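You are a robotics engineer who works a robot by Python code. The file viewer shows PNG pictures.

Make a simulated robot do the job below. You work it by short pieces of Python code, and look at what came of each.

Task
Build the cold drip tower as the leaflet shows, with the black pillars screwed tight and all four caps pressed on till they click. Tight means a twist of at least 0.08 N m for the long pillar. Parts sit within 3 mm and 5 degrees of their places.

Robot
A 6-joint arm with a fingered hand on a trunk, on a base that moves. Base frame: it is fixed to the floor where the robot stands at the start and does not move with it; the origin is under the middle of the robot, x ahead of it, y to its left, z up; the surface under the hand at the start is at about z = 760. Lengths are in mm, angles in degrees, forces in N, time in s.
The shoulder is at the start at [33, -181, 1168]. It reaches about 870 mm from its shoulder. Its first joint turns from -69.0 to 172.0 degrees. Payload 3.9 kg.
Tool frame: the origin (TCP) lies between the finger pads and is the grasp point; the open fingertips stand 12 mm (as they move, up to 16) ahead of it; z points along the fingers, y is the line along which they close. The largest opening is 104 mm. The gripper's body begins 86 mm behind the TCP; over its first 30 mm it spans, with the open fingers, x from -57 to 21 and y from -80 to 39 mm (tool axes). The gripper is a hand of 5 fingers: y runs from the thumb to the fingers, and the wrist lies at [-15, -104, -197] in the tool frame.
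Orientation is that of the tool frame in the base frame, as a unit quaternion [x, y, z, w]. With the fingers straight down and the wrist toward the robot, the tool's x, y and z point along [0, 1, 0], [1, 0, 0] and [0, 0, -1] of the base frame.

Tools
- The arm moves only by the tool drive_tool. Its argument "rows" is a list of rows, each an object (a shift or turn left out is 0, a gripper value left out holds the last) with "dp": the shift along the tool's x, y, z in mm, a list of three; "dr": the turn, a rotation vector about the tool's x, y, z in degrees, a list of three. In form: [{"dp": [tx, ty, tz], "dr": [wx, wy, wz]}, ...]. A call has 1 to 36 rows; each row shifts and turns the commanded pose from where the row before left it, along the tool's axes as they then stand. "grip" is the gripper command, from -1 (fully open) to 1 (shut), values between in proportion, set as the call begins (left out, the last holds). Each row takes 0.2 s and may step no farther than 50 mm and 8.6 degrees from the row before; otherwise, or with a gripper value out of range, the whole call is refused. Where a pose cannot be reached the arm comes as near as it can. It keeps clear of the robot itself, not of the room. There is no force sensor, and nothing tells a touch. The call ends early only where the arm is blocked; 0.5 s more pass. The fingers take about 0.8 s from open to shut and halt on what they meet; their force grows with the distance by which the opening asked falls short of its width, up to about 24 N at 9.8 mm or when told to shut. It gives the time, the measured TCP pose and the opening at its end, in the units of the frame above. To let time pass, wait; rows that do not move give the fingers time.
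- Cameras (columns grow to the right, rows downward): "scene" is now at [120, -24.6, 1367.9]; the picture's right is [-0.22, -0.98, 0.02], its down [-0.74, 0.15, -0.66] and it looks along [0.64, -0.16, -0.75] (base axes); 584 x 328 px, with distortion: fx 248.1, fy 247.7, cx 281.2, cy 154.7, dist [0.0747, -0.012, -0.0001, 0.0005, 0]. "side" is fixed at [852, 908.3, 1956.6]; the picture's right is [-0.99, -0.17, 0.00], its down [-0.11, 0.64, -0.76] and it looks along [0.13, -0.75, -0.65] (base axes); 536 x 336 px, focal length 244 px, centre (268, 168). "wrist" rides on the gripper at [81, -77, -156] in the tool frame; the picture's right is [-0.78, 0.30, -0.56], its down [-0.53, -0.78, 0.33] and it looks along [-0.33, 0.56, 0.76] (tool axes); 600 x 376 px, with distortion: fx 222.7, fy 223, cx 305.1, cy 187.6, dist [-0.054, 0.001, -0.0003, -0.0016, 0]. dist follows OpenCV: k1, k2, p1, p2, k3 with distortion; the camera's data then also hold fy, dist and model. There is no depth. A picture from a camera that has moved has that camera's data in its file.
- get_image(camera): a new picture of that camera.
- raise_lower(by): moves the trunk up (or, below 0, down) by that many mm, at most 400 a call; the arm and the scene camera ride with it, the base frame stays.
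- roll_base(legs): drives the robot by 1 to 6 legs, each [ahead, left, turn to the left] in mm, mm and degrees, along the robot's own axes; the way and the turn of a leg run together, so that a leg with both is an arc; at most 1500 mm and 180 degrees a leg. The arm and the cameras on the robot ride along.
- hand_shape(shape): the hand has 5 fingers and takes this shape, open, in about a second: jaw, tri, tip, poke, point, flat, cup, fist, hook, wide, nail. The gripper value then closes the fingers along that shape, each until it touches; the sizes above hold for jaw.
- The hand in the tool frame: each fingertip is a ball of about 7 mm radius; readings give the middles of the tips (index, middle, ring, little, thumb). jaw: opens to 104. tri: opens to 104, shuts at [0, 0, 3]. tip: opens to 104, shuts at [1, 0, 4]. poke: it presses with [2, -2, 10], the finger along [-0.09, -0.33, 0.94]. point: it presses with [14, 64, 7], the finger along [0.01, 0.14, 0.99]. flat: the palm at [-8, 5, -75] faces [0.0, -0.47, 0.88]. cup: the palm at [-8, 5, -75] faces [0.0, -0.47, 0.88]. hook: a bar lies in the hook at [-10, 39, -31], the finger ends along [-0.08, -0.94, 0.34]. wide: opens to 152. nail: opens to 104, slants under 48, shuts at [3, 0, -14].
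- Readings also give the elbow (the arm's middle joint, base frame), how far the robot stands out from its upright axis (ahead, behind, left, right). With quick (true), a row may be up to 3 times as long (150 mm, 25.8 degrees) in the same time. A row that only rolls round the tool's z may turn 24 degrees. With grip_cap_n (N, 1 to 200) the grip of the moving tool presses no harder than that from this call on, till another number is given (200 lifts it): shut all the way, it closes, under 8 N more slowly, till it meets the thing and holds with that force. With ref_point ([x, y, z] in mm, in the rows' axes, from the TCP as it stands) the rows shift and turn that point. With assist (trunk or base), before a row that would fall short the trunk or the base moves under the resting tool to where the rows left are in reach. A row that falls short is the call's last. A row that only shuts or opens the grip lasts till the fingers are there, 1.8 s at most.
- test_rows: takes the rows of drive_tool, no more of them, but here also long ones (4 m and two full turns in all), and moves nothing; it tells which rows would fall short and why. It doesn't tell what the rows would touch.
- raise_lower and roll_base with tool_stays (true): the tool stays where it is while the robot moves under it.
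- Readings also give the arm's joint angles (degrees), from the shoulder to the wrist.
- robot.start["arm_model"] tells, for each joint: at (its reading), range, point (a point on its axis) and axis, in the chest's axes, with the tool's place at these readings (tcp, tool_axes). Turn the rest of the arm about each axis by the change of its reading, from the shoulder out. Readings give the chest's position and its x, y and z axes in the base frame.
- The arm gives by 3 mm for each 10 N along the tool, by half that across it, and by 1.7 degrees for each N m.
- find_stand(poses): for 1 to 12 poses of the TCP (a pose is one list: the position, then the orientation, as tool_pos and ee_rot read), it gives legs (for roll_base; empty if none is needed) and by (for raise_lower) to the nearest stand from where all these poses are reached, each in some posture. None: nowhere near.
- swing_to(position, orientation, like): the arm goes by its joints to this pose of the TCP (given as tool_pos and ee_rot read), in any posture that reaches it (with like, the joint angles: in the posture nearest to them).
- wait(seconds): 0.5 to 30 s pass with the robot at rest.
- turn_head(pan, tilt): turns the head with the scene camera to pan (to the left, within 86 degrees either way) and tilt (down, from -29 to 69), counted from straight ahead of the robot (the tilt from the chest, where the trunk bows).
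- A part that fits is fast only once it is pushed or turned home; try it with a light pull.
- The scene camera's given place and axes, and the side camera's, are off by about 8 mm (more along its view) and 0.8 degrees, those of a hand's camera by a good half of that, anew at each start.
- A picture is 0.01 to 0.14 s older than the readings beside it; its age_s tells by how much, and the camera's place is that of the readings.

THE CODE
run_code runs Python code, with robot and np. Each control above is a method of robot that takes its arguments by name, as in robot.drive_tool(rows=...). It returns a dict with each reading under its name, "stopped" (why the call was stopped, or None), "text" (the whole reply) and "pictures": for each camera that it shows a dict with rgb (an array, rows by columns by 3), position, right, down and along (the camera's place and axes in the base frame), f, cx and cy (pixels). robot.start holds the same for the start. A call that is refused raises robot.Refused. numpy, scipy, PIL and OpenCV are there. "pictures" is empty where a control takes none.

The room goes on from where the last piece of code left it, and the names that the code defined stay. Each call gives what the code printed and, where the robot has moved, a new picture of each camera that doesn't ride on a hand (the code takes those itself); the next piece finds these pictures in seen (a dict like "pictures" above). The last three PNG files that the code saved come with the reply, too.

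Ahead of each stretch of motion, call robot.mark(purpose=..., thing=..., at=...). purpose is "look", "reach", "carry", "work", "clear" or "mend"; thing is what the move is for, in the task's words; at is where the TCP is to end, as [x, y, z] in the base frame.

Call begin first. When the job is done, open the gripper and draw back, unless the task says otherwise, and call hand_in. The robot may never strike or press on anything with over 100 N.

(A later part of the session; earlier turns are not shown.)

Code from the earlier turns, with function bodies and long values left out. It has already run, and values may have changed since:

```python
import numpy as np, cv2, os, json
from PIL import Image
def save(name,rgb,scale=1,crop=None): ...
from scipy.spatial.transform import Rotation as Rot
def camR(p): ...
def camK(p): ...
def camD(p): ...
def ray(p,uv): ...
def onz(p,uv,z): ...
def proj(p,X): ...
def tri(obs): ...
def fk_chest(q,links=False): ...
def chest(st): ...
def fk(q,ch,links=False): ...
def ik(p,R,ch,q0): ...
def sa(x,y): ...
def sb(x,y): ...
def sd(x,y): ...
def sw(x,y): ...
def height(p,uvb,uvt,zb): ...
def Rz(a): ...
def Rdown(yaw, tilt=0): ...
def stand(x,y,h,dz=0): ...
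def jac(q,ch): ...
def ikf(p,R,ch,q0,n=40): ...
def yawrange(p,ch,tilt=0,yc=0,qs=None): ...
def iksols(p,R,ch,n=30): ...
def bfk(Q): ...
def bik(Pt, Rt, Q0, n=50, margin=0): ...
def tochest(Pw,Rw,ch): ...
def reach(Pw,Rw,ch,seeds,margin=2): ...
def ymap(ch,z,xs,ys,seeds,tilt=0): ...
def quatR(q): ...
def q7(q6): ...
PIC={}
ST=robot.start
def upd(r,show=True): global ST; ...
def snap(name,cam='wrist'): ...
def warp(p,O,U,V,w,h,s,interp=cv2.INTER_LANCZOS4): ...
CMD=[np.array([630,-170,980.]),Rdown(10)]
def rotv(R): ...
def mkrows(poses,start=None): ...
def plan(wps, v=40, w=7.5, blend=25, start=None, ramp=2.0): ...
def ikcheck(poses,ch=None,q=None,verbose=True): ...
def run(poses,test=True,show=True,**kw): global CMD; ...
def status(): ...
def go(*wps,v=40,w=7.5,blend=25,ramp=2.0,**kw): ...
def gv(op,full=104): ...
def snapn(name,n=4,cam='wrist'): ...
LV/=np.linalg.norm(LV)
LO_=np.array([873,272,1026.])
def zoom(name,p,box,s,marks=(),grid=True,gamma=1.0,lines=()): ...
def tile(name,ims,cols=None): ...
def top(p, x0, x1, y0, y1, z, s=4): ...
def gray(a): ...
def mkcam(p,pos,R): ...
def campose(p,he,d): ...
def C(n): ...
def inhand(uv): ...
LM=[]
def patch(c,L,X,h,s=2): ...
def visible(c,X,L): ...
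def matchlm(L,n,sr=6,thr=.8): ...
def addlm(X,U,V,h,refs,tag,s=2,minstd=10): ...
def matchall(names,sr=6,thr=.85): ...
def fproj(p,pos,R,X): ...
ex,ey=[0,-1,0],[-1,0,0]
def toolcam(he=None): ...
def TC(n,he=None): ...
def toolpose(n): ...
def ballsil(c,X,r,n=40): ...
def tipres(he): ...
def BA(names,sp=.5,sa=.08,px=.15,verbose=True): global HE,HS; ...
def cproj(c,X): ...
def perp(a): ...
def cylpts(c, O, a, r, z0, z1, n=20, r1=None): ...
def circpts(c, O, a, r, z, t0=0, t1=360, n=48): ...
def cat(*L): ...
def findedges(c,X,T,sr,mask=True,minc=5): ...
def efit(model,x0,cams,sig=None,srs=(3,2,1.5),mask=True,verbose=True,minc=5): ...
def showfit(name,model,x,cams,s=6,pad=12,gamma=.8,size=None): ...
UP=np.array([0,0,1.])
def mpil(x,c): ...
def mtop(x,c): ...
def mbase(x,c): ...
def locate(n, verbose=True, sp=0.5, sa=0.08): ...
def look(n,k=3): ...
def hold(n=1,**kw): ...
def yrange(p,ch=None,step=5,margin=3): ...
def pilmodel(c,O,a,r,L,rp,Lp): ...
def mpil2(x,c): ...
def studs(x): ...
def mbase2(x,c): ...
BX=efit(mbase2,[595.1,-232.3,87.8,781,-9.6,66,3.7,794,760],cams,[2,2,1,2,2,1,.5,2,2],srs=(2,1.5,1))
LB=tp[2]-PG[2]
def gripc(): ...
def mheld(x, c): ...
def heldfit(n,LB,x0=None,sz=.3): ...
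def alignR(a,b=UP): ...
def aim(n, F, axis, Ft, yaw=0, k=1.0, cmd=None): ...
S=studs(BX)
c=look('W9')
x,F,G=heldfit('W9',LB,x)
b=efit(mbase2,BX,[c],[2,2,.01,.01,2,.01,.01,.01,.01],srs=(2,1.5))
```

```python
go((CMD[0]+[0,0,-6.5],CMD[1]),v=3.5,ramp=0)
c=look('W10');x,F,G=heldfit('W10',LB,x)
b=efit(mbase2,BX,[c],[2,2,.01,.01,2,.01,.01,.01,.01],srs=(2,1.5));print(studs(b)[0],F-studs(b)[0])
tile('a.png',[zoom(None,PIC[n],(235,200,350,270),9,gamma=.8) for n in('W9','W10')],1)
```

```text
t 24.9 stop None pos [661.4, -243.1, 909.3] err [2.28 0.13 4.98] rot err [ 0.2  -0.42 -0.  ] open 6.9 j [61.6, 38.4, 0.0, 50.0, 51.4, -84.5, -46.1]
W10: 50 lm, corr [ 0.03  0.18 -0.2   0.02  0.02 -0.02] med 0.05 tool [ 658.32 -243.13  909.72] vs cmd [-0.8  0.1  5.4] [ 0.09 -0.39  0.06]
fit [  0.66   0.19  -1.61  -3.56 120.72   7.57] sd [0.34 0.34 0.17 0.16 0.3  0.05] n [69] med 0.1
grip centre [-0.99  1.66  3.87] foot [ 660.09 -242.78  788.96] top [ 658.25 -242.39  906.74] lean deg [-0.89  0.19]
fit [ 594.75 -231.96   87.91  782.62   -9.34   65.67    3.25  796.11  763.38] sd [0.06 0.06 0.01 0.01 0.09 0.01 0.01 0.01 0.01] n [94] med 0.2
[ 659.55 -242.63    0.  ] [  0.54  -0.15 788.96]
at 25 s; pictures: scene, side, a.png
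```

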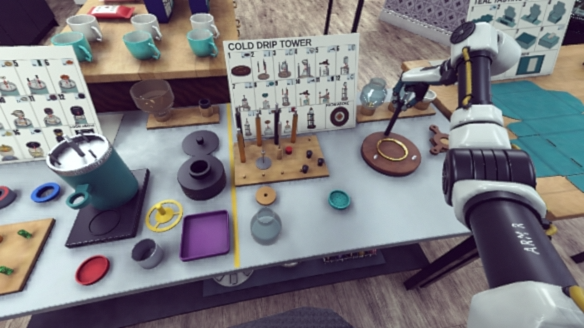

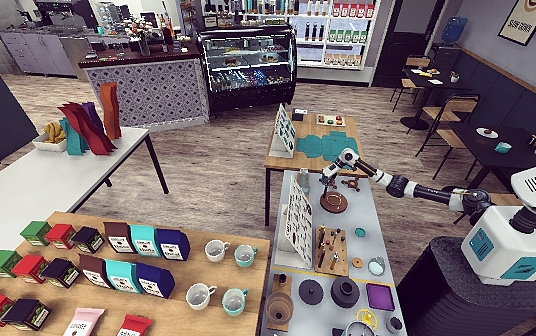

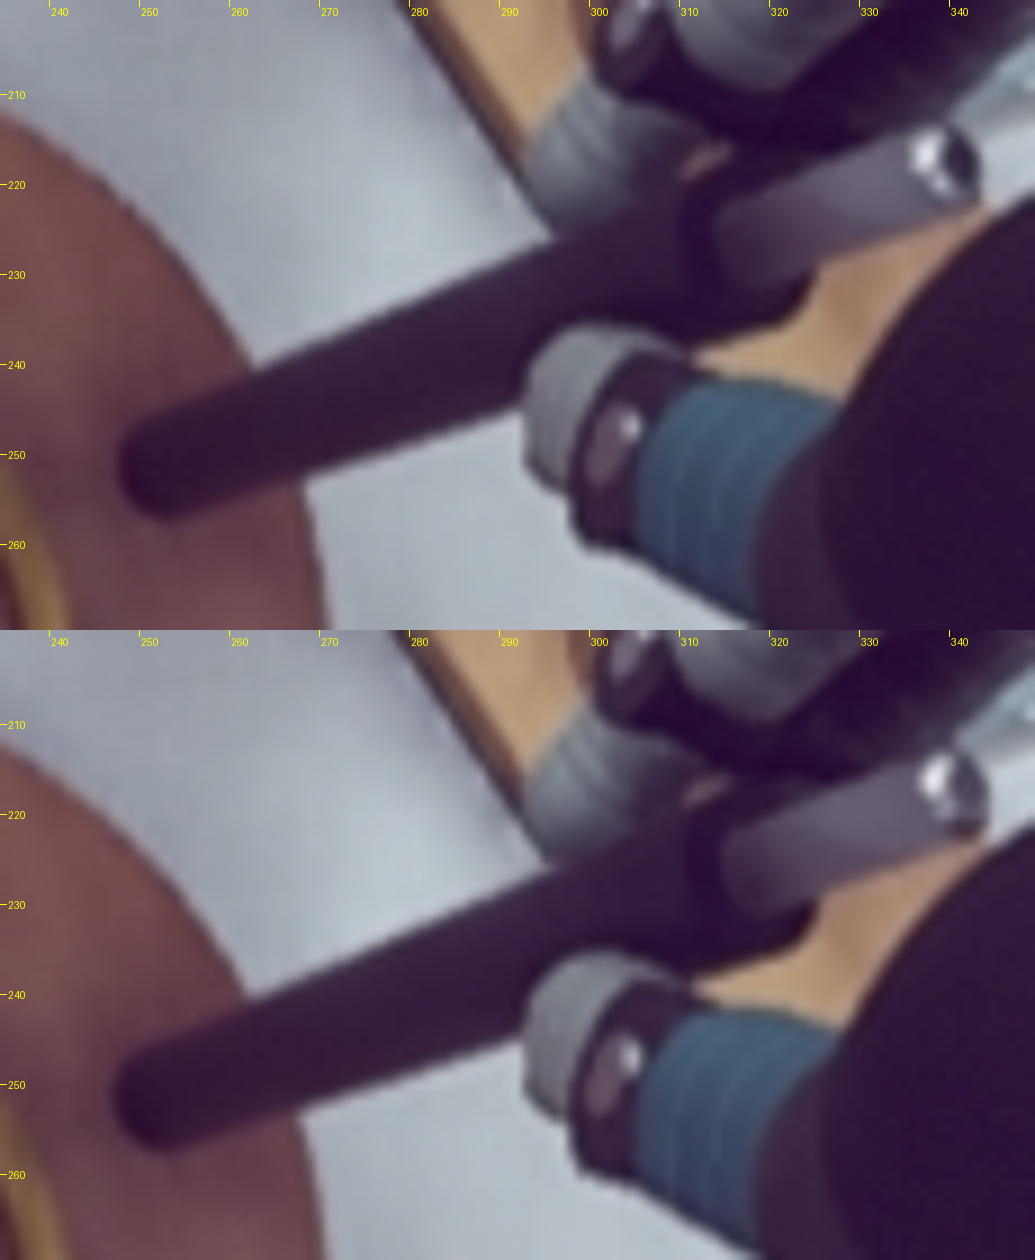

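```python
def turnposes(ang,dz0=0,dz1=0,shift=(0,0),gp=(0,.6,3.),w=8.2,cmd=None):
    p0,R0=cmd or CMD;gp=np.array(gp);c0=p0+R0@gp;n=1
    while True:
        prof=np.minimum(1,np.minimum(np.arange(1,n+1),np.arange(n,0,-1))/2.)
        if prof.sum()*w>=abs(ang): break
        n+=1
    out=[]
    for i,s in enumerate(np.cumsum(prof)/prof.sum()):
        R=Rz(ang*s)@R0;k=min(1,(i+1)/2)
        out.append((c0+np.array([shift[0]*k,shift[1]*k,dz0*k+dz1*s])-R@gp,R))
    return out
def yawof(R): return np.degrees(np.arctan2(R[1,1],R[0,1]))
ps=turnposes(-120,dz0=3.5,dz1=-1,shift=(1.2,0));ikcheck(ps)
robot.mark(purpose='work',thing='black pillar',at=ps[-1][0].tolist())
run(ps)
c=look('W11');x,F,G=heldfit('W11',LB,x)
b=efit(mbase2,BX,[c],[3,3,.01,.01,3,.01,.01,.01,.01],srs=(3,2,1.5));print(studs(b)[0],F-studs(b)[0])
tile('a.png',[zoom(None,PIC[n],(235,200,350,270),9,gamma=.8) for n in('W9','W11')],1);save('w.png',c['rgb'],2)
```

```text
ik worst 0.04 margin 24.0 end [ 66.  17.  37. -30. -91.  78.]
t 28.4 stop None pos [660.5, -241.5, 908.8] err [-0.38  0.64  1.98] rot err [-0.06  0.04  0.23] open 7.1 j [66.0, 17.1, 0.0, 38.8, -30.3, -92.1, 76.9]
W11: 5 lm, corr [-1.36 -0.43 -0.06 -0.04  0.16  0.01] med 0.24 tool [ 660.05 -242.29  909.31] vs cmd [-0.83 -0.15  2.49] [-0.07  0.18  0.24]
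fit [  0.13  -0.22  -1.23  -4.53 120.72   7.46] sd [0.35 0.34 0.17 0.15 0.3  0.05] n [67] med 0.09
grip centre [-0.25 -0.47  3.37] foot [ 659.73 -242.38  788.5 ] top [ 660.2  -242.18  906.3 ] lean deg [0.23 0.1 ]
fit [ 594.9  -231.5    87.9   782.62   -8.8    65.67    3.25  796.11  763.38] sd [0.08 0.08 0.01 0.01 0.19 0.01 0.01 0.01 0.01] n [65] med 0.12
[ 659.8  -241.55    0.  ] [ -0.06  -0.84 788.5 ]
at 28 s; pictures: scene, side, a.png, w.png
```

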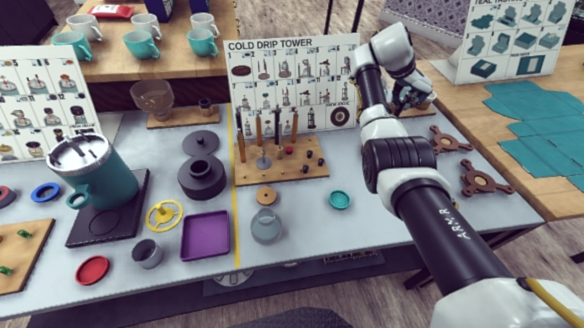

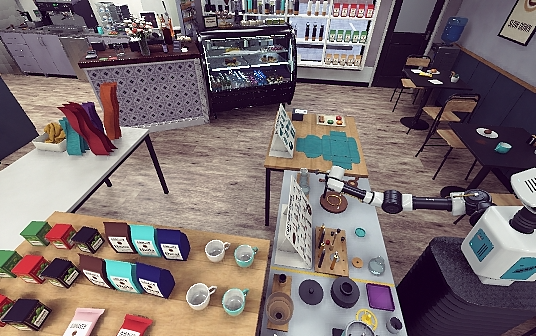

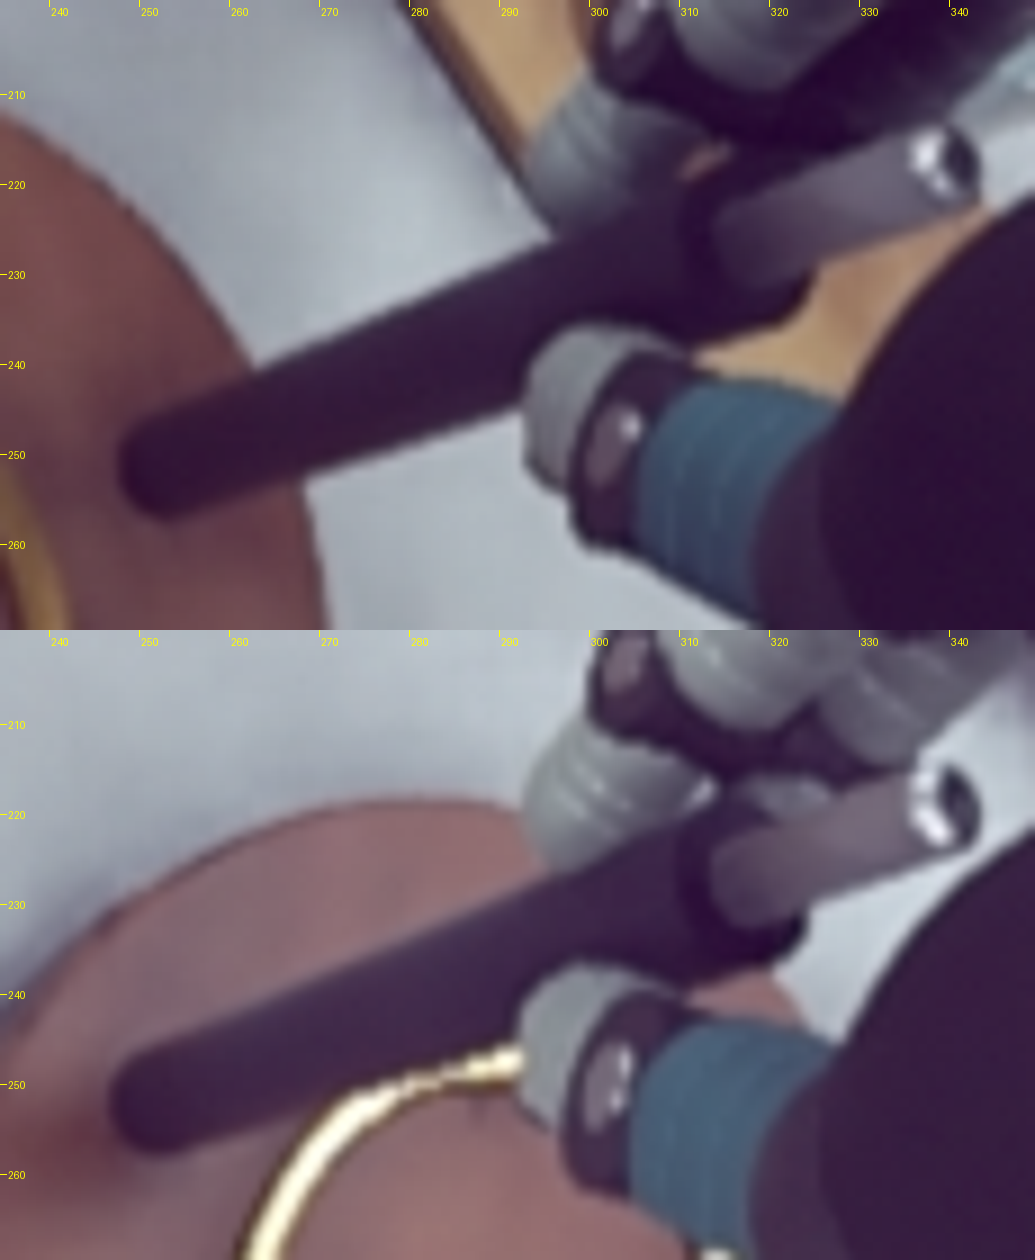

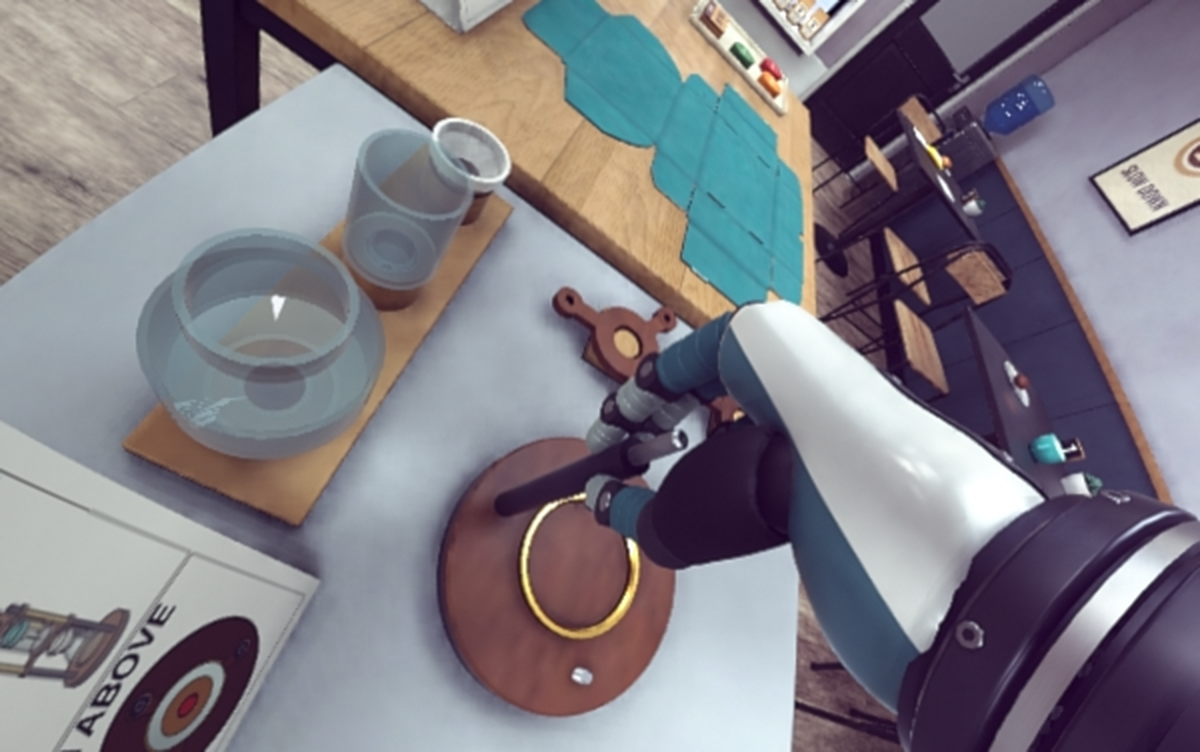

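```python
def rollposes(p,y0,y1,w):
    n=1
    while True:
        prof=np.minimum(1,np.minimum(np.arange(1,n+1),np.arange(n,0,-1))/2.)
        if prof.sum()*w>=abs(y1-y0): break
        n+=1
    return [(np.array(p,float),Rdown(y0+(y1-y0)*s)) for s in np.cumsum(prof)/prof.sum()]
def regrip(axis,z,y1,cap=14):
    y0=yawof(CMD[1]);p=np.array([axis[0],axis[1],z])
    ps=[(CMD[0].copy(),CMD[1]),(p,Rdown(y0))]+rollposes(p,y0,y1,16)
    assert ikcheck(ps,verbose=False)[0]<.5
    run(ps,grip=gv(27),show=False)
    upd(robot.drive_tool(rows=[{'dp':[0,0,0]}],grip=1,grip_cap_n=cap),False)
def stroke(y1,push=2.5,w=11):
    y0=yawof(CMD[1]);p=CMD[0]-[0,0,push]
    ps=[(p,CMD[1])]+rollposes(p,y0,y1,w)
    assert ikcheck(ps,verbose=False)[0]<.5
    run(ps)
def pinz(n,xy,r=3.83,z0=945):
    # height of the pin's top end, from its far edge
    c=TC(n);tp,tR=toolpose(n);cw=C(n)
    def m(x,c): 
        O=[x[0],x[1],0];return cat(circpts(c,O,UP,r-.4,x[2],115,245,10),cylpts(c,O,UP,r,x[2]-15,x[2]-4,6))
    return efit(m,[xy[0],xy[1],z0],[cw],[.3,.3,5],srs=(3,2,1.5),mask=False,verbose=False)
def screwcheck(n,k=0):
    global x,F,G,b
    c=look(n)
    g=gripc();tp,tR=toolpose(n)
    b=efit(mbase2,b,[c],[3,3,.01,.01,4,.01,.01,.01,.01],srs=(4,3,2,1.5),verbose=False)
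    s=studs(b)[k];f0=tR.T@(np.array([s[0],s[1],787])-tp)
    x=efit(mheld,[g[0],g[1],*f0,7.5],[TC(n)],[.5,.5,.4,.4,5,.1],srs=(3,2,1.5),mask=False,verbose=False)
    F=tp+tR@x[2:5];G=tp+tR@np.array([x[0],x[1],3.])
    print('base',b[[0,1,4]],'stud',s[:2],'foot',F,'grip',G,'pin',pinz(n,G[:2],z0=F[2]+159))
for n in('W8','W9','W10','W11'): 
    tp,tR=toolpose(n);print(n,pinz(n,(tp+tR@np.array([0.8,1.5,-30]))[:2],z0=tp[2]+38))
AXc=np.array([659.7+.9,-242.4-.1])
regrip(AXc,909.5,35);screwcheck('W12')
stroke(-100);screwcheck('W13')
tile('a.png',[zoom(None,PIC[n],(235,200,350,270),9,gamma=.8) for n in('W12','W13')],1)
```

```text
W8 [ 658.41 -242.83  956.56]
W9 [ 658.77 -242.55  949.03]
W10 [ 658.21 -242.36  949.27]
W11 [ 660.34 -242.24  947.51]
W12: 53 lm, corr [-0.76  0.23  0.05  0.03  0.07  0.02] med 0.07 tool [ 659.65 -243.37  909.39] vs cmd [-0.95 -0.87 -0.11] [0.01 0.08 0.24]
base [ 594.96 -232.02   -9.38] stud [ 659.75 -242.72] foot [ 659.85 -242.64  789.64] grip [ 659.65 -242.67  906.39] pin [ 659.58 -242.71  947.81]
t 36.8 stop None pos [660.1, -241.9, 908.8] err [-0.5  0.6  1.8] rot err [0.   0.   0.02] open 7.9 j [75.6, 16.6, 0.0, 20.8, -31.6, -91.1, 88.3]
W13: 3 lm, corr [-0.93 -0.94 -0.4  -0.09  0.08  0.01] med 0.49 tool [ 659.7  -241.86  908.72] vs cmd [-0.9   0.64  1.72] [-0.07  0.09  0.11]
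base [ 594.91 -232.08   -9.26] stud [ 659.73 -242.64] foot [ 659.69 -242.65  788.36] grip [ 660.22 -242.16  905.72] pin [ 660.33 -242.18  947.21]
at 37 s; pictures: scene, side, a.png
```

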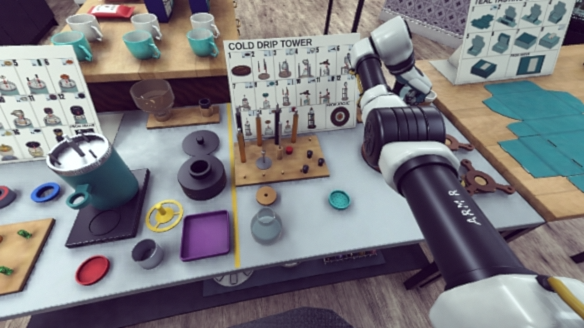

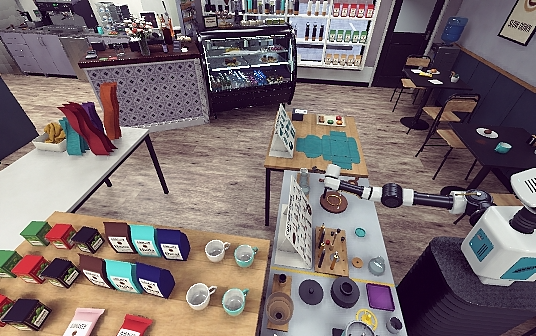

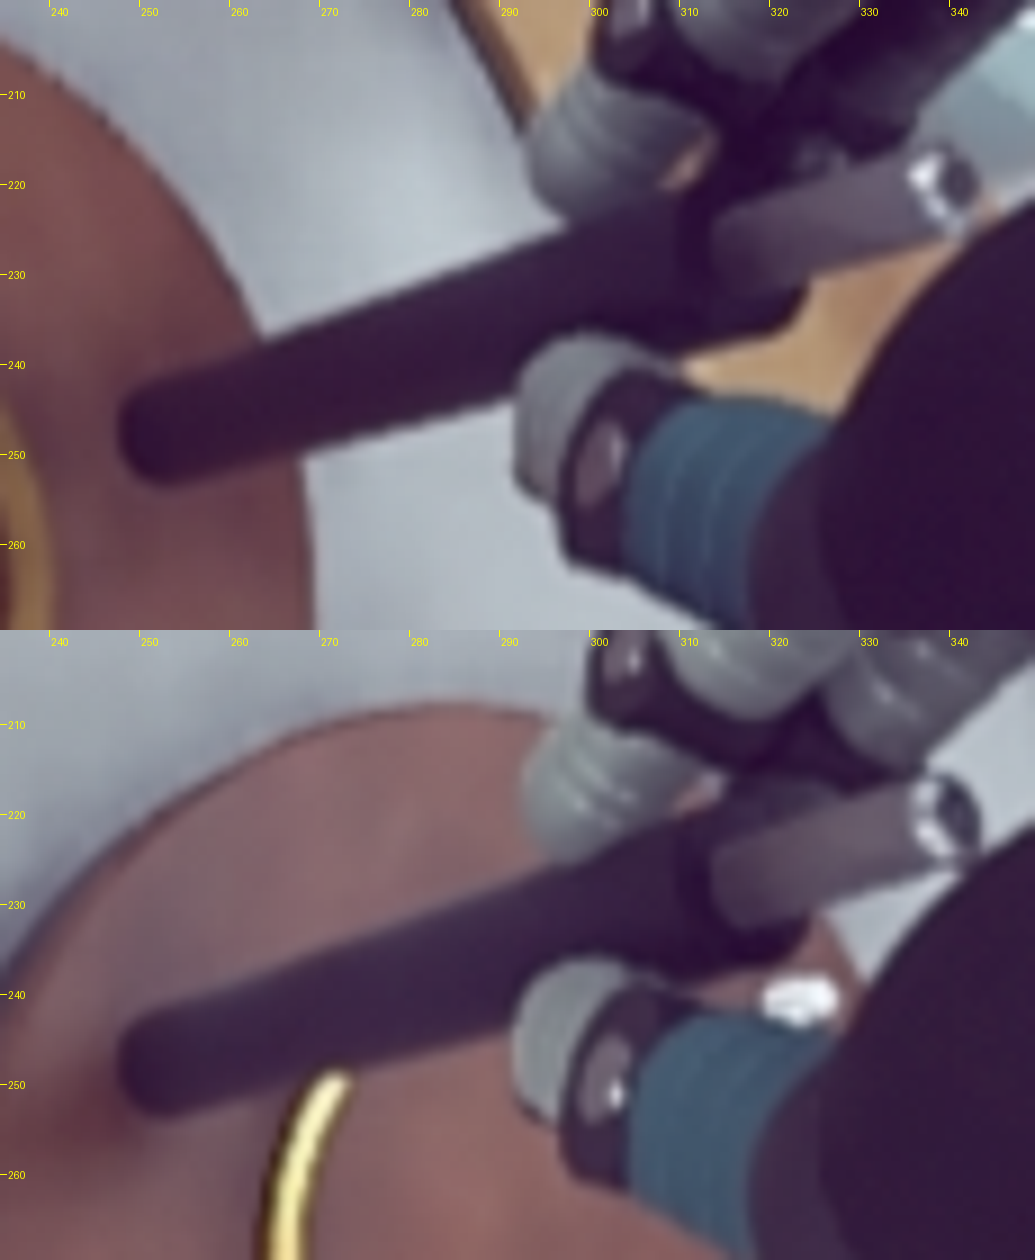

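```python
regrip(AXc,908.8,35);screwcheck('W14')
stroke(-100);screwcheck('W15')
tile('a.png',[zoom(None,PIC[n],(235,200,350,270),9,gamma=.8) for n in('W14','W15')],1)
```

```text
W14: 53 lm, corr [-0.61  0.2  -0.7  -0.08  0.09  0.03] med 0.06 tool [ 659.37 -243.25  908.75] vs cmd [-1.23 -0.75 -0.05] [-0.1   0.2   0.27]
base [ 594.88 -232.05   -9.31] stud [ 659.68 -242.68] foot [ 659.76 -242.66  789.05] grip [ 659.21 -242.41  905.75] pin [ 659.17 -242.33  947.87]
t 46.1 stop None pos [661.8, -239.8, 907.7] err [1.2 2.7 1.4] rot err [ 0.21 -0.25  0.36] open 7.1 j [75.0, 16.6, 0.0, 22.0, -31.3, -91.4, 88.0]
W15: 3 lm, corr [-0.35 -0.67 -0.27 -0.07  0.02  0.  ] med 0.25 tool [ 659.89 -241.1   906.65] vs cmd [-0.71  1.4   0.35] [ 0.17 -0.12  0.32]
base [ 595.36 -231.83   -9.52] stud [ 660.13 -242.69] foot [ 659.83 -242.22  786.88] grip [ 659.99 -242.18  903.65] pin [ 660.02 -242.19  945.66]
at 46 s; pictures: scene, side, a.png
```

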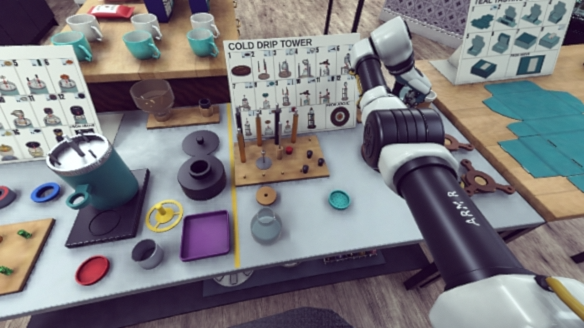

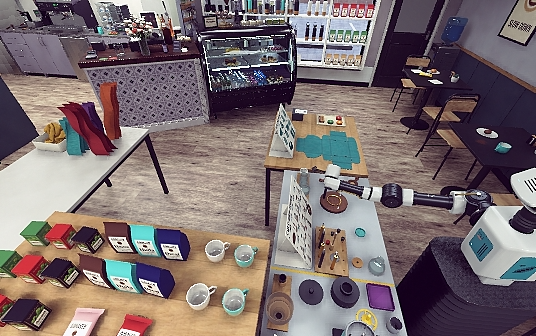

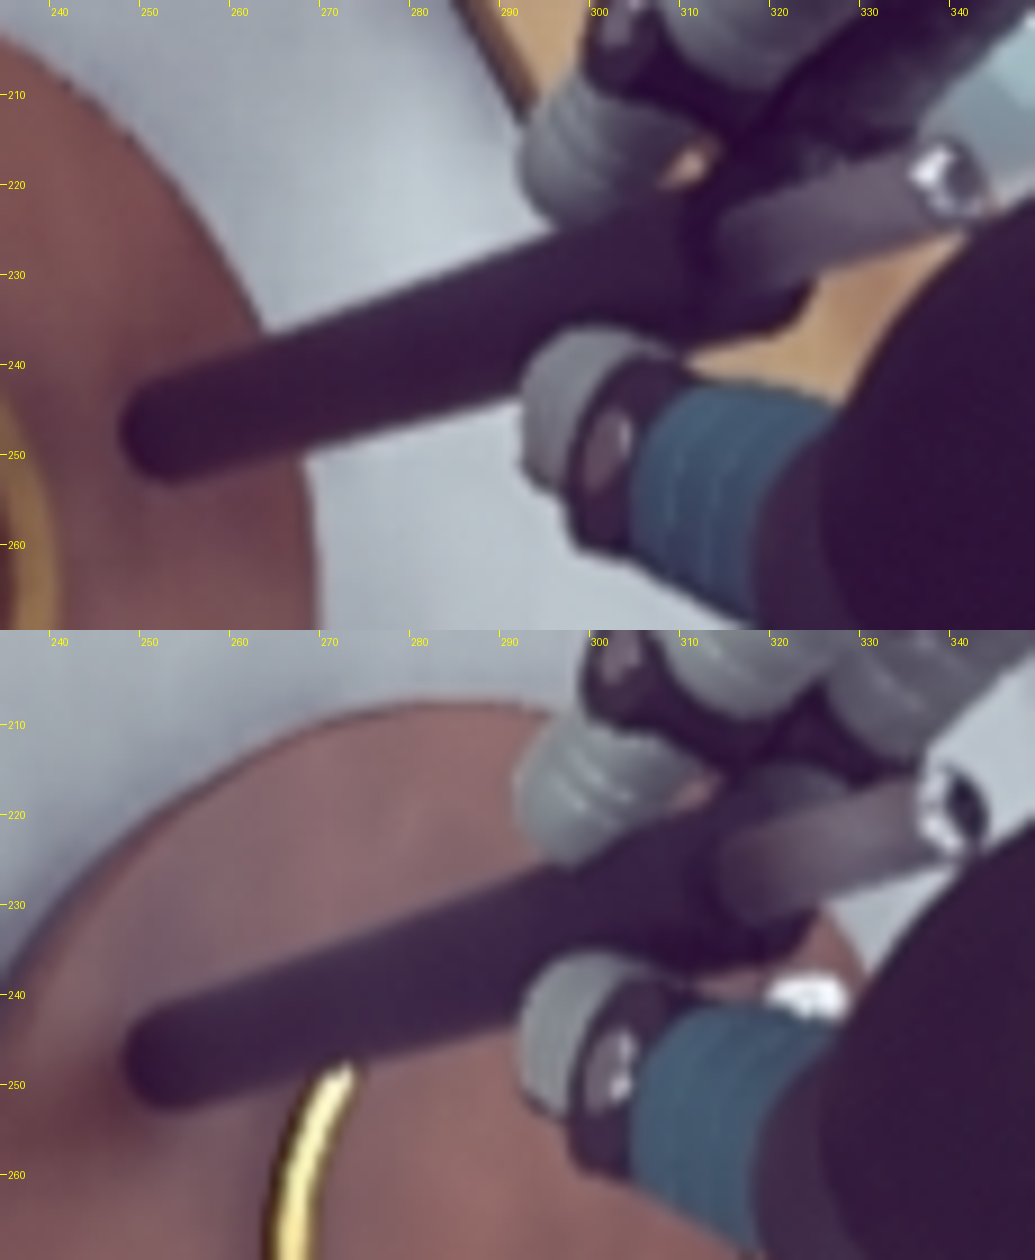

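```python
tile('a.png',[Image.fromarray(top(C(n),380,920,-800,-140,764,1.2)) for n in('W0','W2','W6','W11','W13','S2')],3)
```

```text
at 46 s; pictures: none, as the robot has not moved
```

View /workdir/runs/start0/a.png

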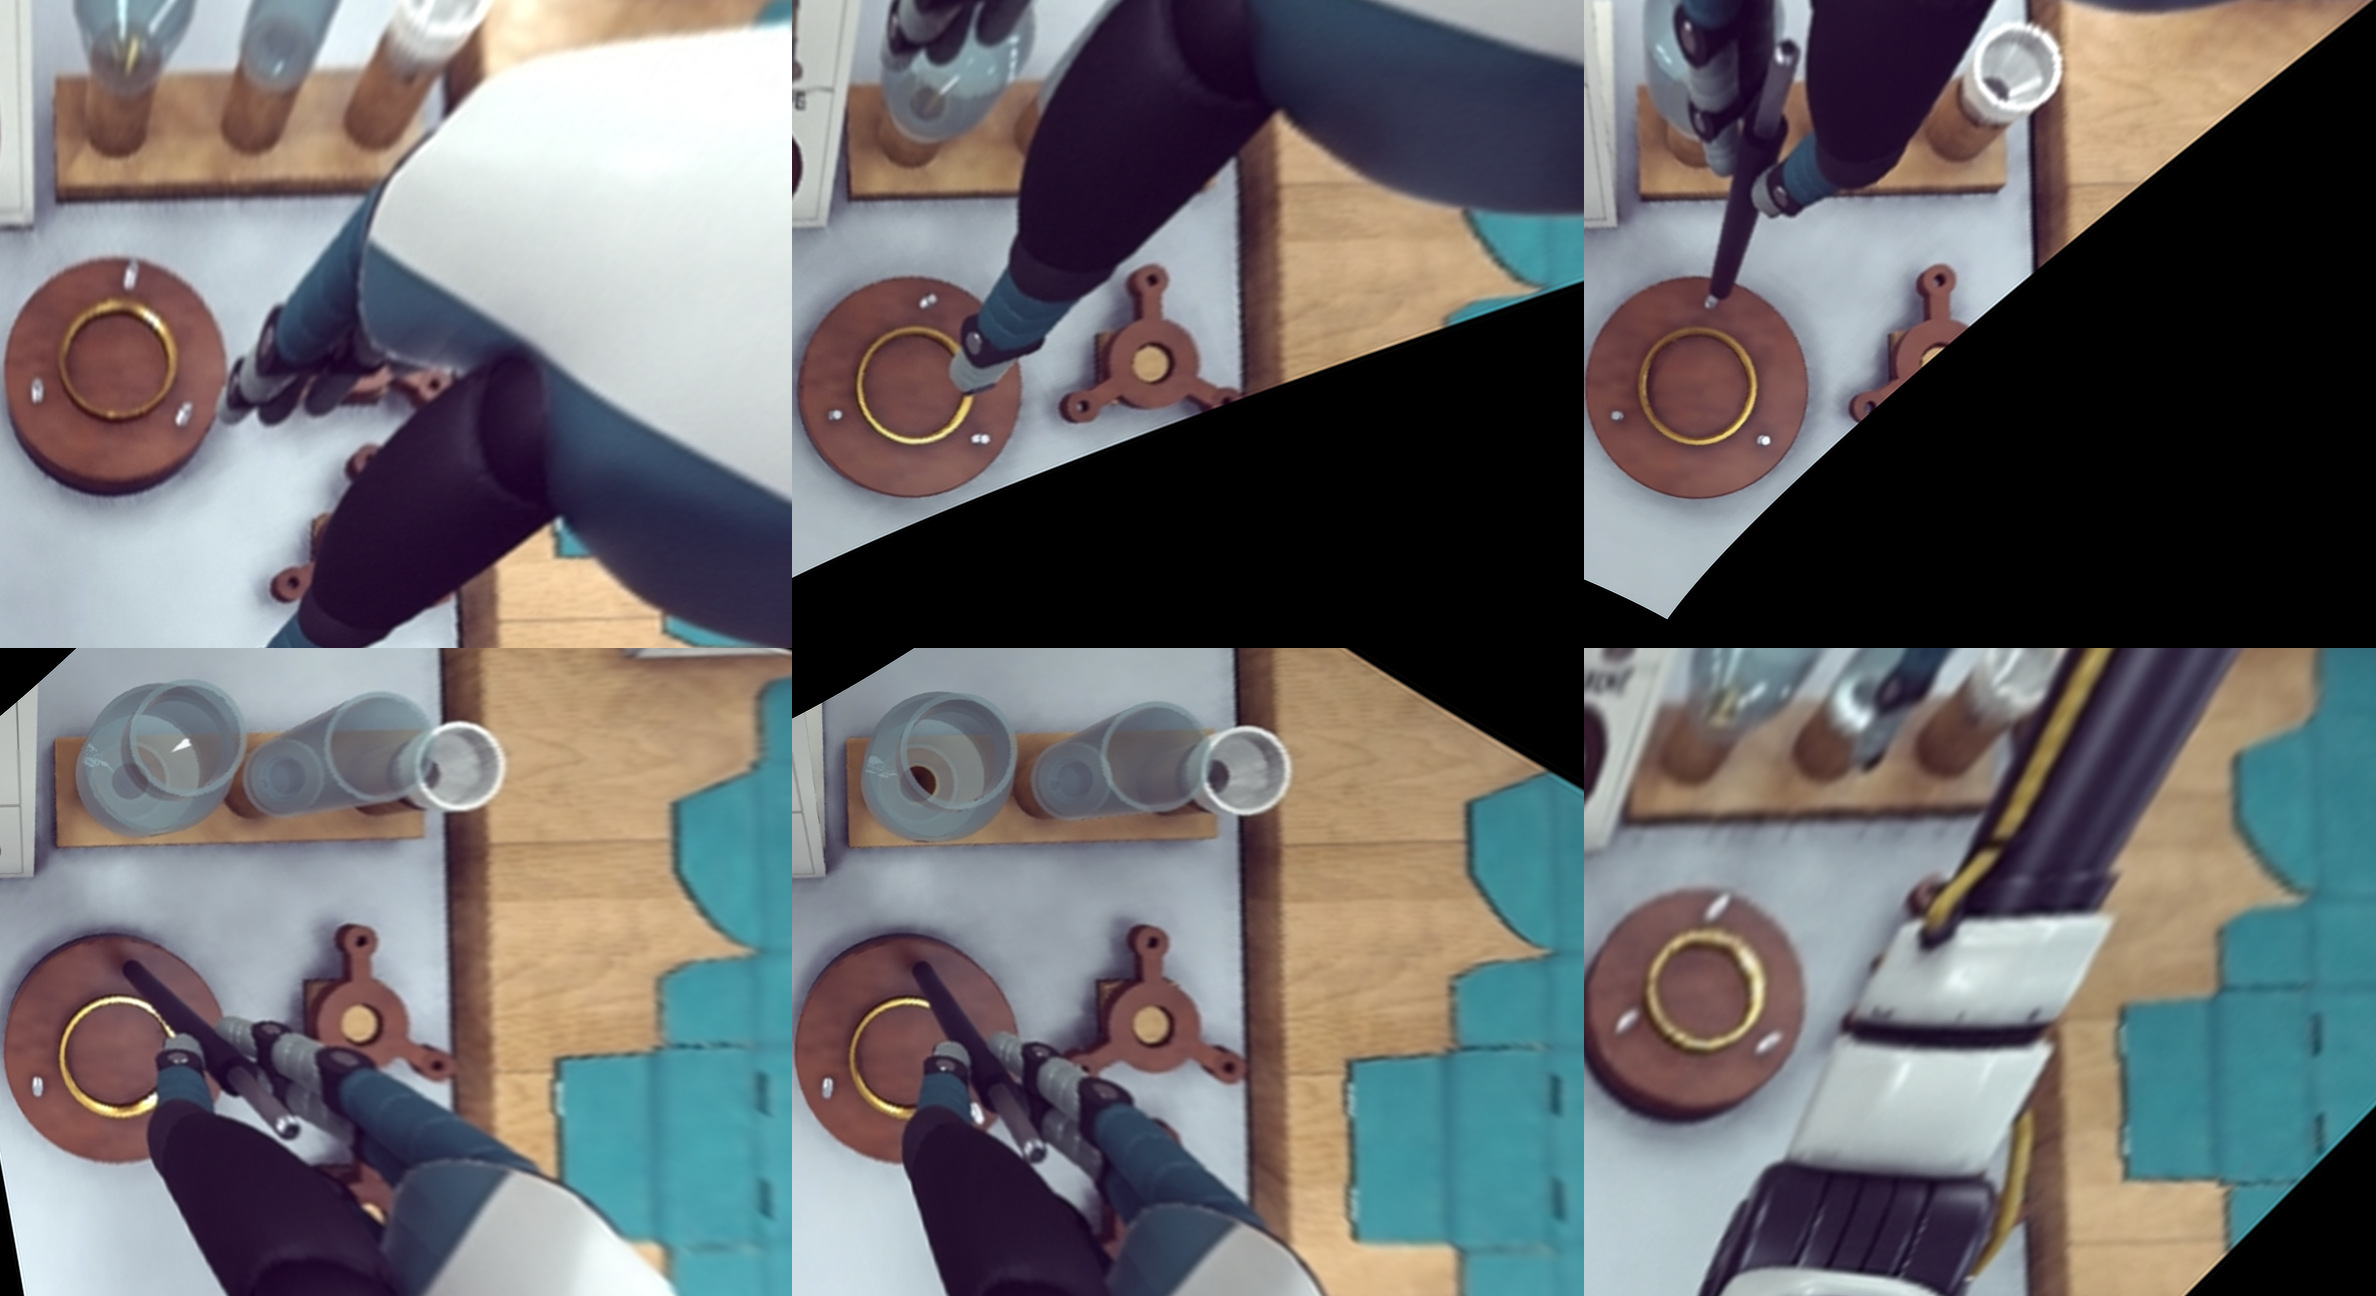

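```python
def tv(px,py): return np.array([920-py/1.2,-140-px/1.2,764])
print(tri([(C('W11'),proj(C('W11'),tv(557,410))),(C('S2'),proj(C('S2'),tv(539,357)))]))
print(tri([(C('W11'),proj(C('W11'),tv(757,303))),(C('W2'),proj(C('W2'),tv(745,285)))]))
print(tri([(C('W11'),proj(C('W11'),tv(362,376))),(C('W2'),proj(C('W2'),tv(358,362)))]))
print(tri([(C('W11'),proj(C('W11'),tv(57,197))),(C('W6'),proj(C('W6'),tv(55,189)))]))
for X,h,refs in [((758,-186,770),10,['W6']),((760,-489,770),10,['W6']),((845,-186,770),8,['W11']),((735,-168,763),9,['W6'])]:
    addlm(X,ex,ey,h,refs,'board',minstd=3)
for X,h in [((671,-422,793),14),((606,-421,793),20),((572,-368,793),14),((570,-478,793),14)]:
    addlm(X,ex,ey,h,['W11','W2'],'plate',minstd=3)
for xx in np.arange(430,900,30):
    for yy in np.arange(-800,-520,30):
        addlm((xx,yy,800),ex,ey,16,['W13','W11'],'t2',s=1,minstd=3)
for u in np.arange(350,436,14):
    for v in np.arange(150,290,14):
        addlm(LO_+np.array([-3,-u,0])+v*LV,[0,-1,0],LV,8,['W11'],'leaf2',minstd=14)
WN=['W0','W1','W2','W3','W4','W6','W7','W9','W11','W12','W13','W14','W15']
matchall(WN,8);BA(WN);matchall(WN,4);BA(WN)
from collections import Counter
for n in('W2','W6','W11','W13'): print(n,Counter(L['tag'] for L in LM if n in L['obs'] and len(L['obs'])>1))
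print(np.median([L['X'][2] for L in LM if L['tag']=='t2' and L.get('ok')]),[L['X'] for L in LM if L['tag'] in('board','plate','tab')])
```

```text
(array([ 597.68, -550.22,  797.03]), [array([-0.8,  1.1]), array([ 0.9, -0.6])])
(array([ 673.69, -719.81,  788.06]), [array([-0.2,  0.3]), array([0.4, 0.1])])
(array([ 614.86, -424.05,  781.23]), [array([-0.3,  0.5]), array([0.5, 0.2])])
(array([ 755.39, -186.46,  775.43]), [array([ 0., -0.]), array([-0., -0.])])
HE [-3.31 -3.49 -0.87 -0.23  0.14 -0.38] sd [0.42 0.34 0.64 0.05 0.06 0.06] HS [0. 0. 0. 0. 0. 0.] nLM 191
W1 93 med px 0.05 [-0.22 -0.52 -0.25 -0.05  0.06 -0.04]
W2 114 med px 0.05 [ 0.89 -0.04  0.72 -0.04 -0.05 -0.05]
W3 44 med px 0.06 [ 0.18  0.23 -0.09  0.07  0.03  0.02]
W4 62 med px 0.03 [0.13 0.81 0.78 0.07 0.07 0.02]
W6 90 med px 0.05 [-0.41 -1.11 -0.38  0.01  0.02 -0.04]
W7 84 med px 0.03 [-0.08  0.61  0.28  0.02 -0.04  0.03]
W9 77 med px 0.03 [-0.66  0.29 -0.19 -0.06  0.02  0.01]
W11 56 med px 0.07 [-0.95  0.13  0.32 -0.02 -0.    0.02]
W12 77 med px 0.04 [-0.31  0.02  0.01  0.02  0.03  0.  ]
W13 56 med px 0.06 [ 0.1  -0.56 -0.51  0.02 -0.   -0.  ]
W14 78 med px 0.03 [-0.2  -0.11 -1.01 -0.08  0.01  0.03]
W15 47 med px 0.07 [ 0.83  0.03  0.67 -0.09 -0.01 -0.  ]
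HE [-3.35 -3.45 -0.9  -0.22  0.16 -0.38] sd [0.42 0.34 0.63 0.05 0.06 0.06] HS [0. 0. 0. 0. 0. 0.] nLM 187
W1 94 med px 0.05 [-0.22 -0.51 -0.31 -0.05  0.06 -0.04]
W2 114 med px 0.05 [ 0.86 -0.01  0.73 -0.04 -0.05 -0.05]
W3 45 med px 0.07 [ 0.2   0.18 -0.1   0.07  0.03  0.03]
W4 61 med px 0.03 [0.14 0.83 0.71 0.06 0.06 0.03]
W6 90 med px 0.05 [-0.41 -1.08 -0.32  0.01  0.02 -0.04]
W7 85 med px 0.03 [-0.04  0.59  0.3   0.02 -0.04  0.03]
W9 77 med px 0.03 [-0.73  0.35 -0.17 -0.06  0.02 -0.01]
W11 55 med px 0.06 [-0.92  0.09  0.39 -0.01  0.01  0.02]
W12 79 med px 0.03 [-0.29 -0.02 -0.02  0.03  0.03  0.01]
W13 51 med px 0.07 [ 0.09 -0.55 -0.47  0.03 -0.   -0.01]
W14 79 med px 0.03 [-0.18 -0.13 -1.01 -0.07  0.01  0.03]
W15 43 med px 0.07 [ 0.82  0.07  0.6  -0.09 -0.01 -0.01]
W2 Counter({'leaf': 93, 'leaf2': 10, 't2': 6, 'tab': 2, 'board': 2, 'plate': 1})
W6 Counter({'leaf': 71, 'leaf2': 11, 't2': 3, 'tab': 2, 'board': 2, 'plate': 1})
W11 Counter({'t2': 33, 'leaf2': 14, 'leaf': 5, 'board': 2, 'plate': 1})
W13 Counter({'t2': 40, 'leaf2': 5, 'leaf': 3, 'board': 2, 'plate': 1})
780.1665940933406 [array([458.82, -19.47, 767.98]), array([491.93, 182.17, 777.59]), array([563.73, 237.29, 773.56]), array([563.49, 176.52, 778.7 ]), array([563.63, 124.22, 775.47]), array([542.75, 258.64, 774.45]), array([714., -21., 768.]), array([543.42, -18.74, 769.35]), array([ 757.56, -186.13,  771.77]), array([ 760., -489.,  770.]), array([ 843.55, -184.79,  777.82]), array([ 735.01, -167.77,  765.03]), array([ 669.82, -432.86,  781.64]), array([ 606., -421.,  793.]), array([ 572., -368.,  793.])]
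at 46 s; pictures: none, as the robot has not moved
```

```python
cams=[C(n) for n in('W0','W2','W6','W7','W12','W11','W13')]
BX=efit(mbase2,BX,cams,[2,2,1,2,2,1,.5,2,2],srs=(2,1.5,1));print(studs(BX));b=BX.copy()
PG=efit(mpil2,[682.3,121.4,772.3,0,0,7.5,135,3.83,25],[C(n) for n in('W1','W2','W3','W4')],[1,1,2,.5,.5,.3,.1,1,3],mask=False)
def pilheight(n,k=0):
    c=C(n);bb=efit(mbase2,b,[c],[3,3,.01,.01,4,.01,.01,.01,.01],srs=(2,1.5),verbose=False);s=studs(bb)[k]
    def m(x,c):
        O=np.array([s[0],s[1],0]);O2=np.array([s[0]+x[2],s[1]+x[3],0])
        return cat(circpts(c,O,UP,7.5,x[0],-70,70,14),circpts(c,O2,UP,3.5,x[1],120,240,12),cylpts(c,O2,UP,3.83,x[1]-15,x[1]-4,6))
    x=efit(m,[788,947,0,0],[c],[5,5,.1,.1],srs=(3,2,1.5),mask=False,verbose=False)
    print(n,'foot',round(x[0],2),'pin',round(x[1],2),'base',bb[[0,1,4]])
for n in('W9','W11','W12','W13','W14','W15'): pilheight(n)
regrip(AXc,907.8,35);look('W16');pilheight('W16')
stroke(-100);look('W17');pilheight('W17')
tile('a.png',[zoom(None,PIC[n],(235,200,350,270),9,gamma=.8) for n in('W16','W17')],1)
```

```text
fit [ 595.97 -231.88   88.3   781.42   -9.21   65.75    3.15  795.89  763.47] sd [0.03 0.03 0.04 0.11 0.04 0.05 0.03 0.21 0.2 ] n [113, 83, 108, 104, 93, 62, 48] med 0.15
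[array([ 660.88, -242.41,    0.  ]), array([ 572.64, -170.41,    0.  ]), array([ 554.4 , -282.83,    0.  ])]
fit [682.57 122.26 771.86  -0.15  -0.29   7.53 135.     3.86  27.21] sd [0.13 0.1  0.33 0.12 0.09 0.03 0.1  0.04 0.4 ] n [62, 67, 73, 74] med 0.12
W9 foot 789.9 pin 947.54 base [ 595.87 -231.82   -8.76]
W11 foot 789.28 pin 947.1 base [ 595.89 -231.68   -8.75]
W12 foot 789.02 pin 947.03 base [ 595.94 -232.03   -9.34]
W13 foot 786.91 pin 946.03 base [ 596.13 -231.84   -9.38]
W14 foot 788.3 pin 946.5 base [ 595.99 -232.05   -9.2 ]
W15 foot 786.3 pin 949.45 base [ 596.17 -231.87   -9.46]
W16: 78 lm, corr [-0.01  0.08 -0.38  0.07  0.06  0.06] med 0.04 tool [ 659.59 -242.65  907.78] vs cmd [-1.01 -0.15 -0.02] [-0.13  0.15  0.16]
W16 foot 788.07 pin 946.06 base [ 595.91 -231.96   -9.16]
t 55.8 stop None pos [661.2, -242.3, 907.3] err [0.6 0.2 2. ] rot err [-0.12 -0.1   0.48] open 7.8 j [75.2, 16.6, 0.0, 21.4, -31.6, -90.9, 88.0]
W17: 43 lm, corr [ 0.39  0.67 -0.17  0.01 -0.03  0.03] med 0.09 tool [ 661.81 -242.45  906.78] vs cmd [1.21 0.05 1.48] [-0.15 -0.07  0.53]
W17 foot 786.42 pin 946.29 base [ 596.11 -231.84   -9.25]
at 56 s; pictures: scene, side, a.png
```

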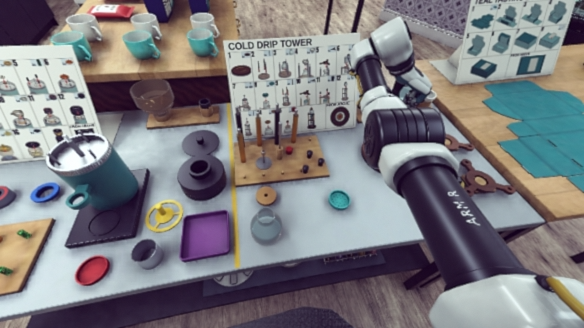

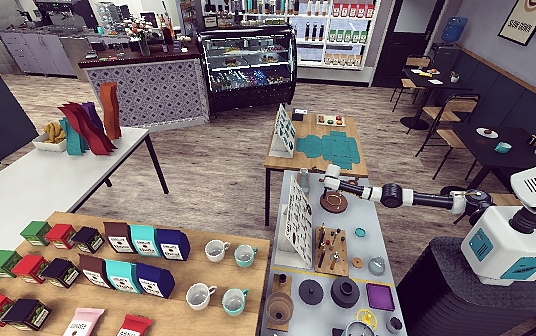

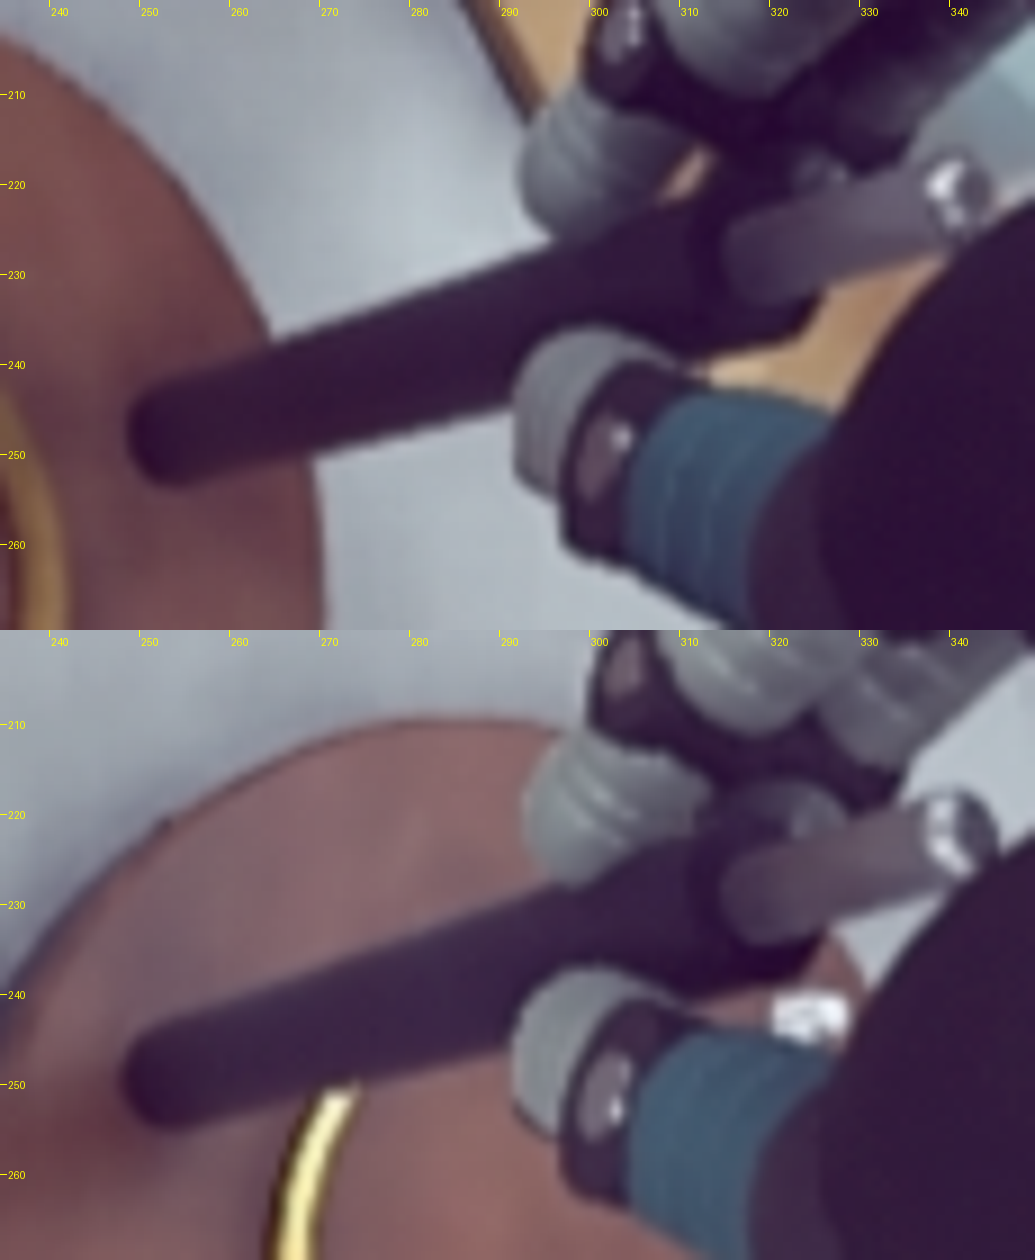

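```python
f0=np.array(ST['fingertips'])
robot.mark(purpose='clear',thing='black pillar',at=CMD[0].tolist())
hold(1,grip=gv(30));look('W18');pilheight('W18')
a,Ra=toolpose('W17');b_,Rb=toolpose('W18');print('spring',b_-a,rotv(Rb@Ra.T))
for n in('W11','W13','W15','W17','W18'):
    tp,tR=toolpose(n);cp,cR=PIC[n]['cmd'];print(n,tp-cp,rotv(tR@cR.T),np.array(PIC[n]['st']['fingertips'])[[0,1,4]].tolist(),PIC[n]['st']['joint angles'])
tile('a.png',[zoom(None,PIC[n],(235,200,350,270),9,gamma=.8) for n in('W17','W18')],1)
s=snapn('S3',6,'scene');d=snapn('D3',6,'side')
tile('b.png',[zoom(None,d,(310,170,360,220),14)])
```

```text
t 57.4 stop None pos [660.6, -244.4, 905.3] err [ 0.  -1.9  0. ] rot err [-0.1   0.12  0.36] open 30.5 j [75.0, 16.6, 0.0, 21.4, -31.6, -91.0, 87.9]
W18: 43 lm, corr [ 0.09  0.33  0.25 -0.05 -0.05  0.  ] med 0.09 tool [ 660.25 -242.93  905.25] vs cmd [-0.35 -0.43 -0.05] [-0.05  0.15  0.46]
W18 foot 786.35 pin 949.38 base [ 596.15 -231.87   -9.1 ]
spring [-1.56 -0.48 -1.53] [ 0.09  0.21 -0.06]
W11 [0.02 0.45 2.67] [-0.04  0.03  0.25] [[8.5, 8.5, 3.8], [-8.8, 8.7, 3.2], [-0.4, -13.0, 3.1]] [66.0, 17.1, 0.0, 38.8, -30.3, -92.1, 76.9]
W13 [0.32 1.38 1.39] [0.05 0.01 0.09] [[9.4, 9.0, 4.3], [-8.0, 8.9, 2.8], [-0.1, -11.6, 2.9]] [75.6, 16.6, 0.0, 20.8, -31.6, -91.1, 88.3]
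W15 [0.54 2.09 1.19] [ 0.14 -0.15  0.32] [[9.8, 10.2, 3.4], [-8.8, 9.7, 3.1], [0.0, -10.9, 3.7]] [75.0, 16.6, 0.0, 22.0, -31.3, -91.4, 88.0]
W17 [1.21 0.05 1.48] [-0.15 -0.07  0.53] [[7.8, 7.7, 4.0], [-9.3, 9.6, 3.6], [-0.5, -13.4, 1.5]] [75.2, 16.6, 0.0, 21.4, -31.6, -90.9, 88.0]
W18 [-0.35 -0.43 -0.05] [-0.05  0.15  0.46] [[8.1, 22.9, 4.1], [-9.2, 22.1, 4.6], [-0.4, -23.4, 3.2]] [75.0, 16.6, 0.0, 21.4, -31.6, -91.0, 87.9]
at 57 s; pictures: scene, side, a.png, b.png
```

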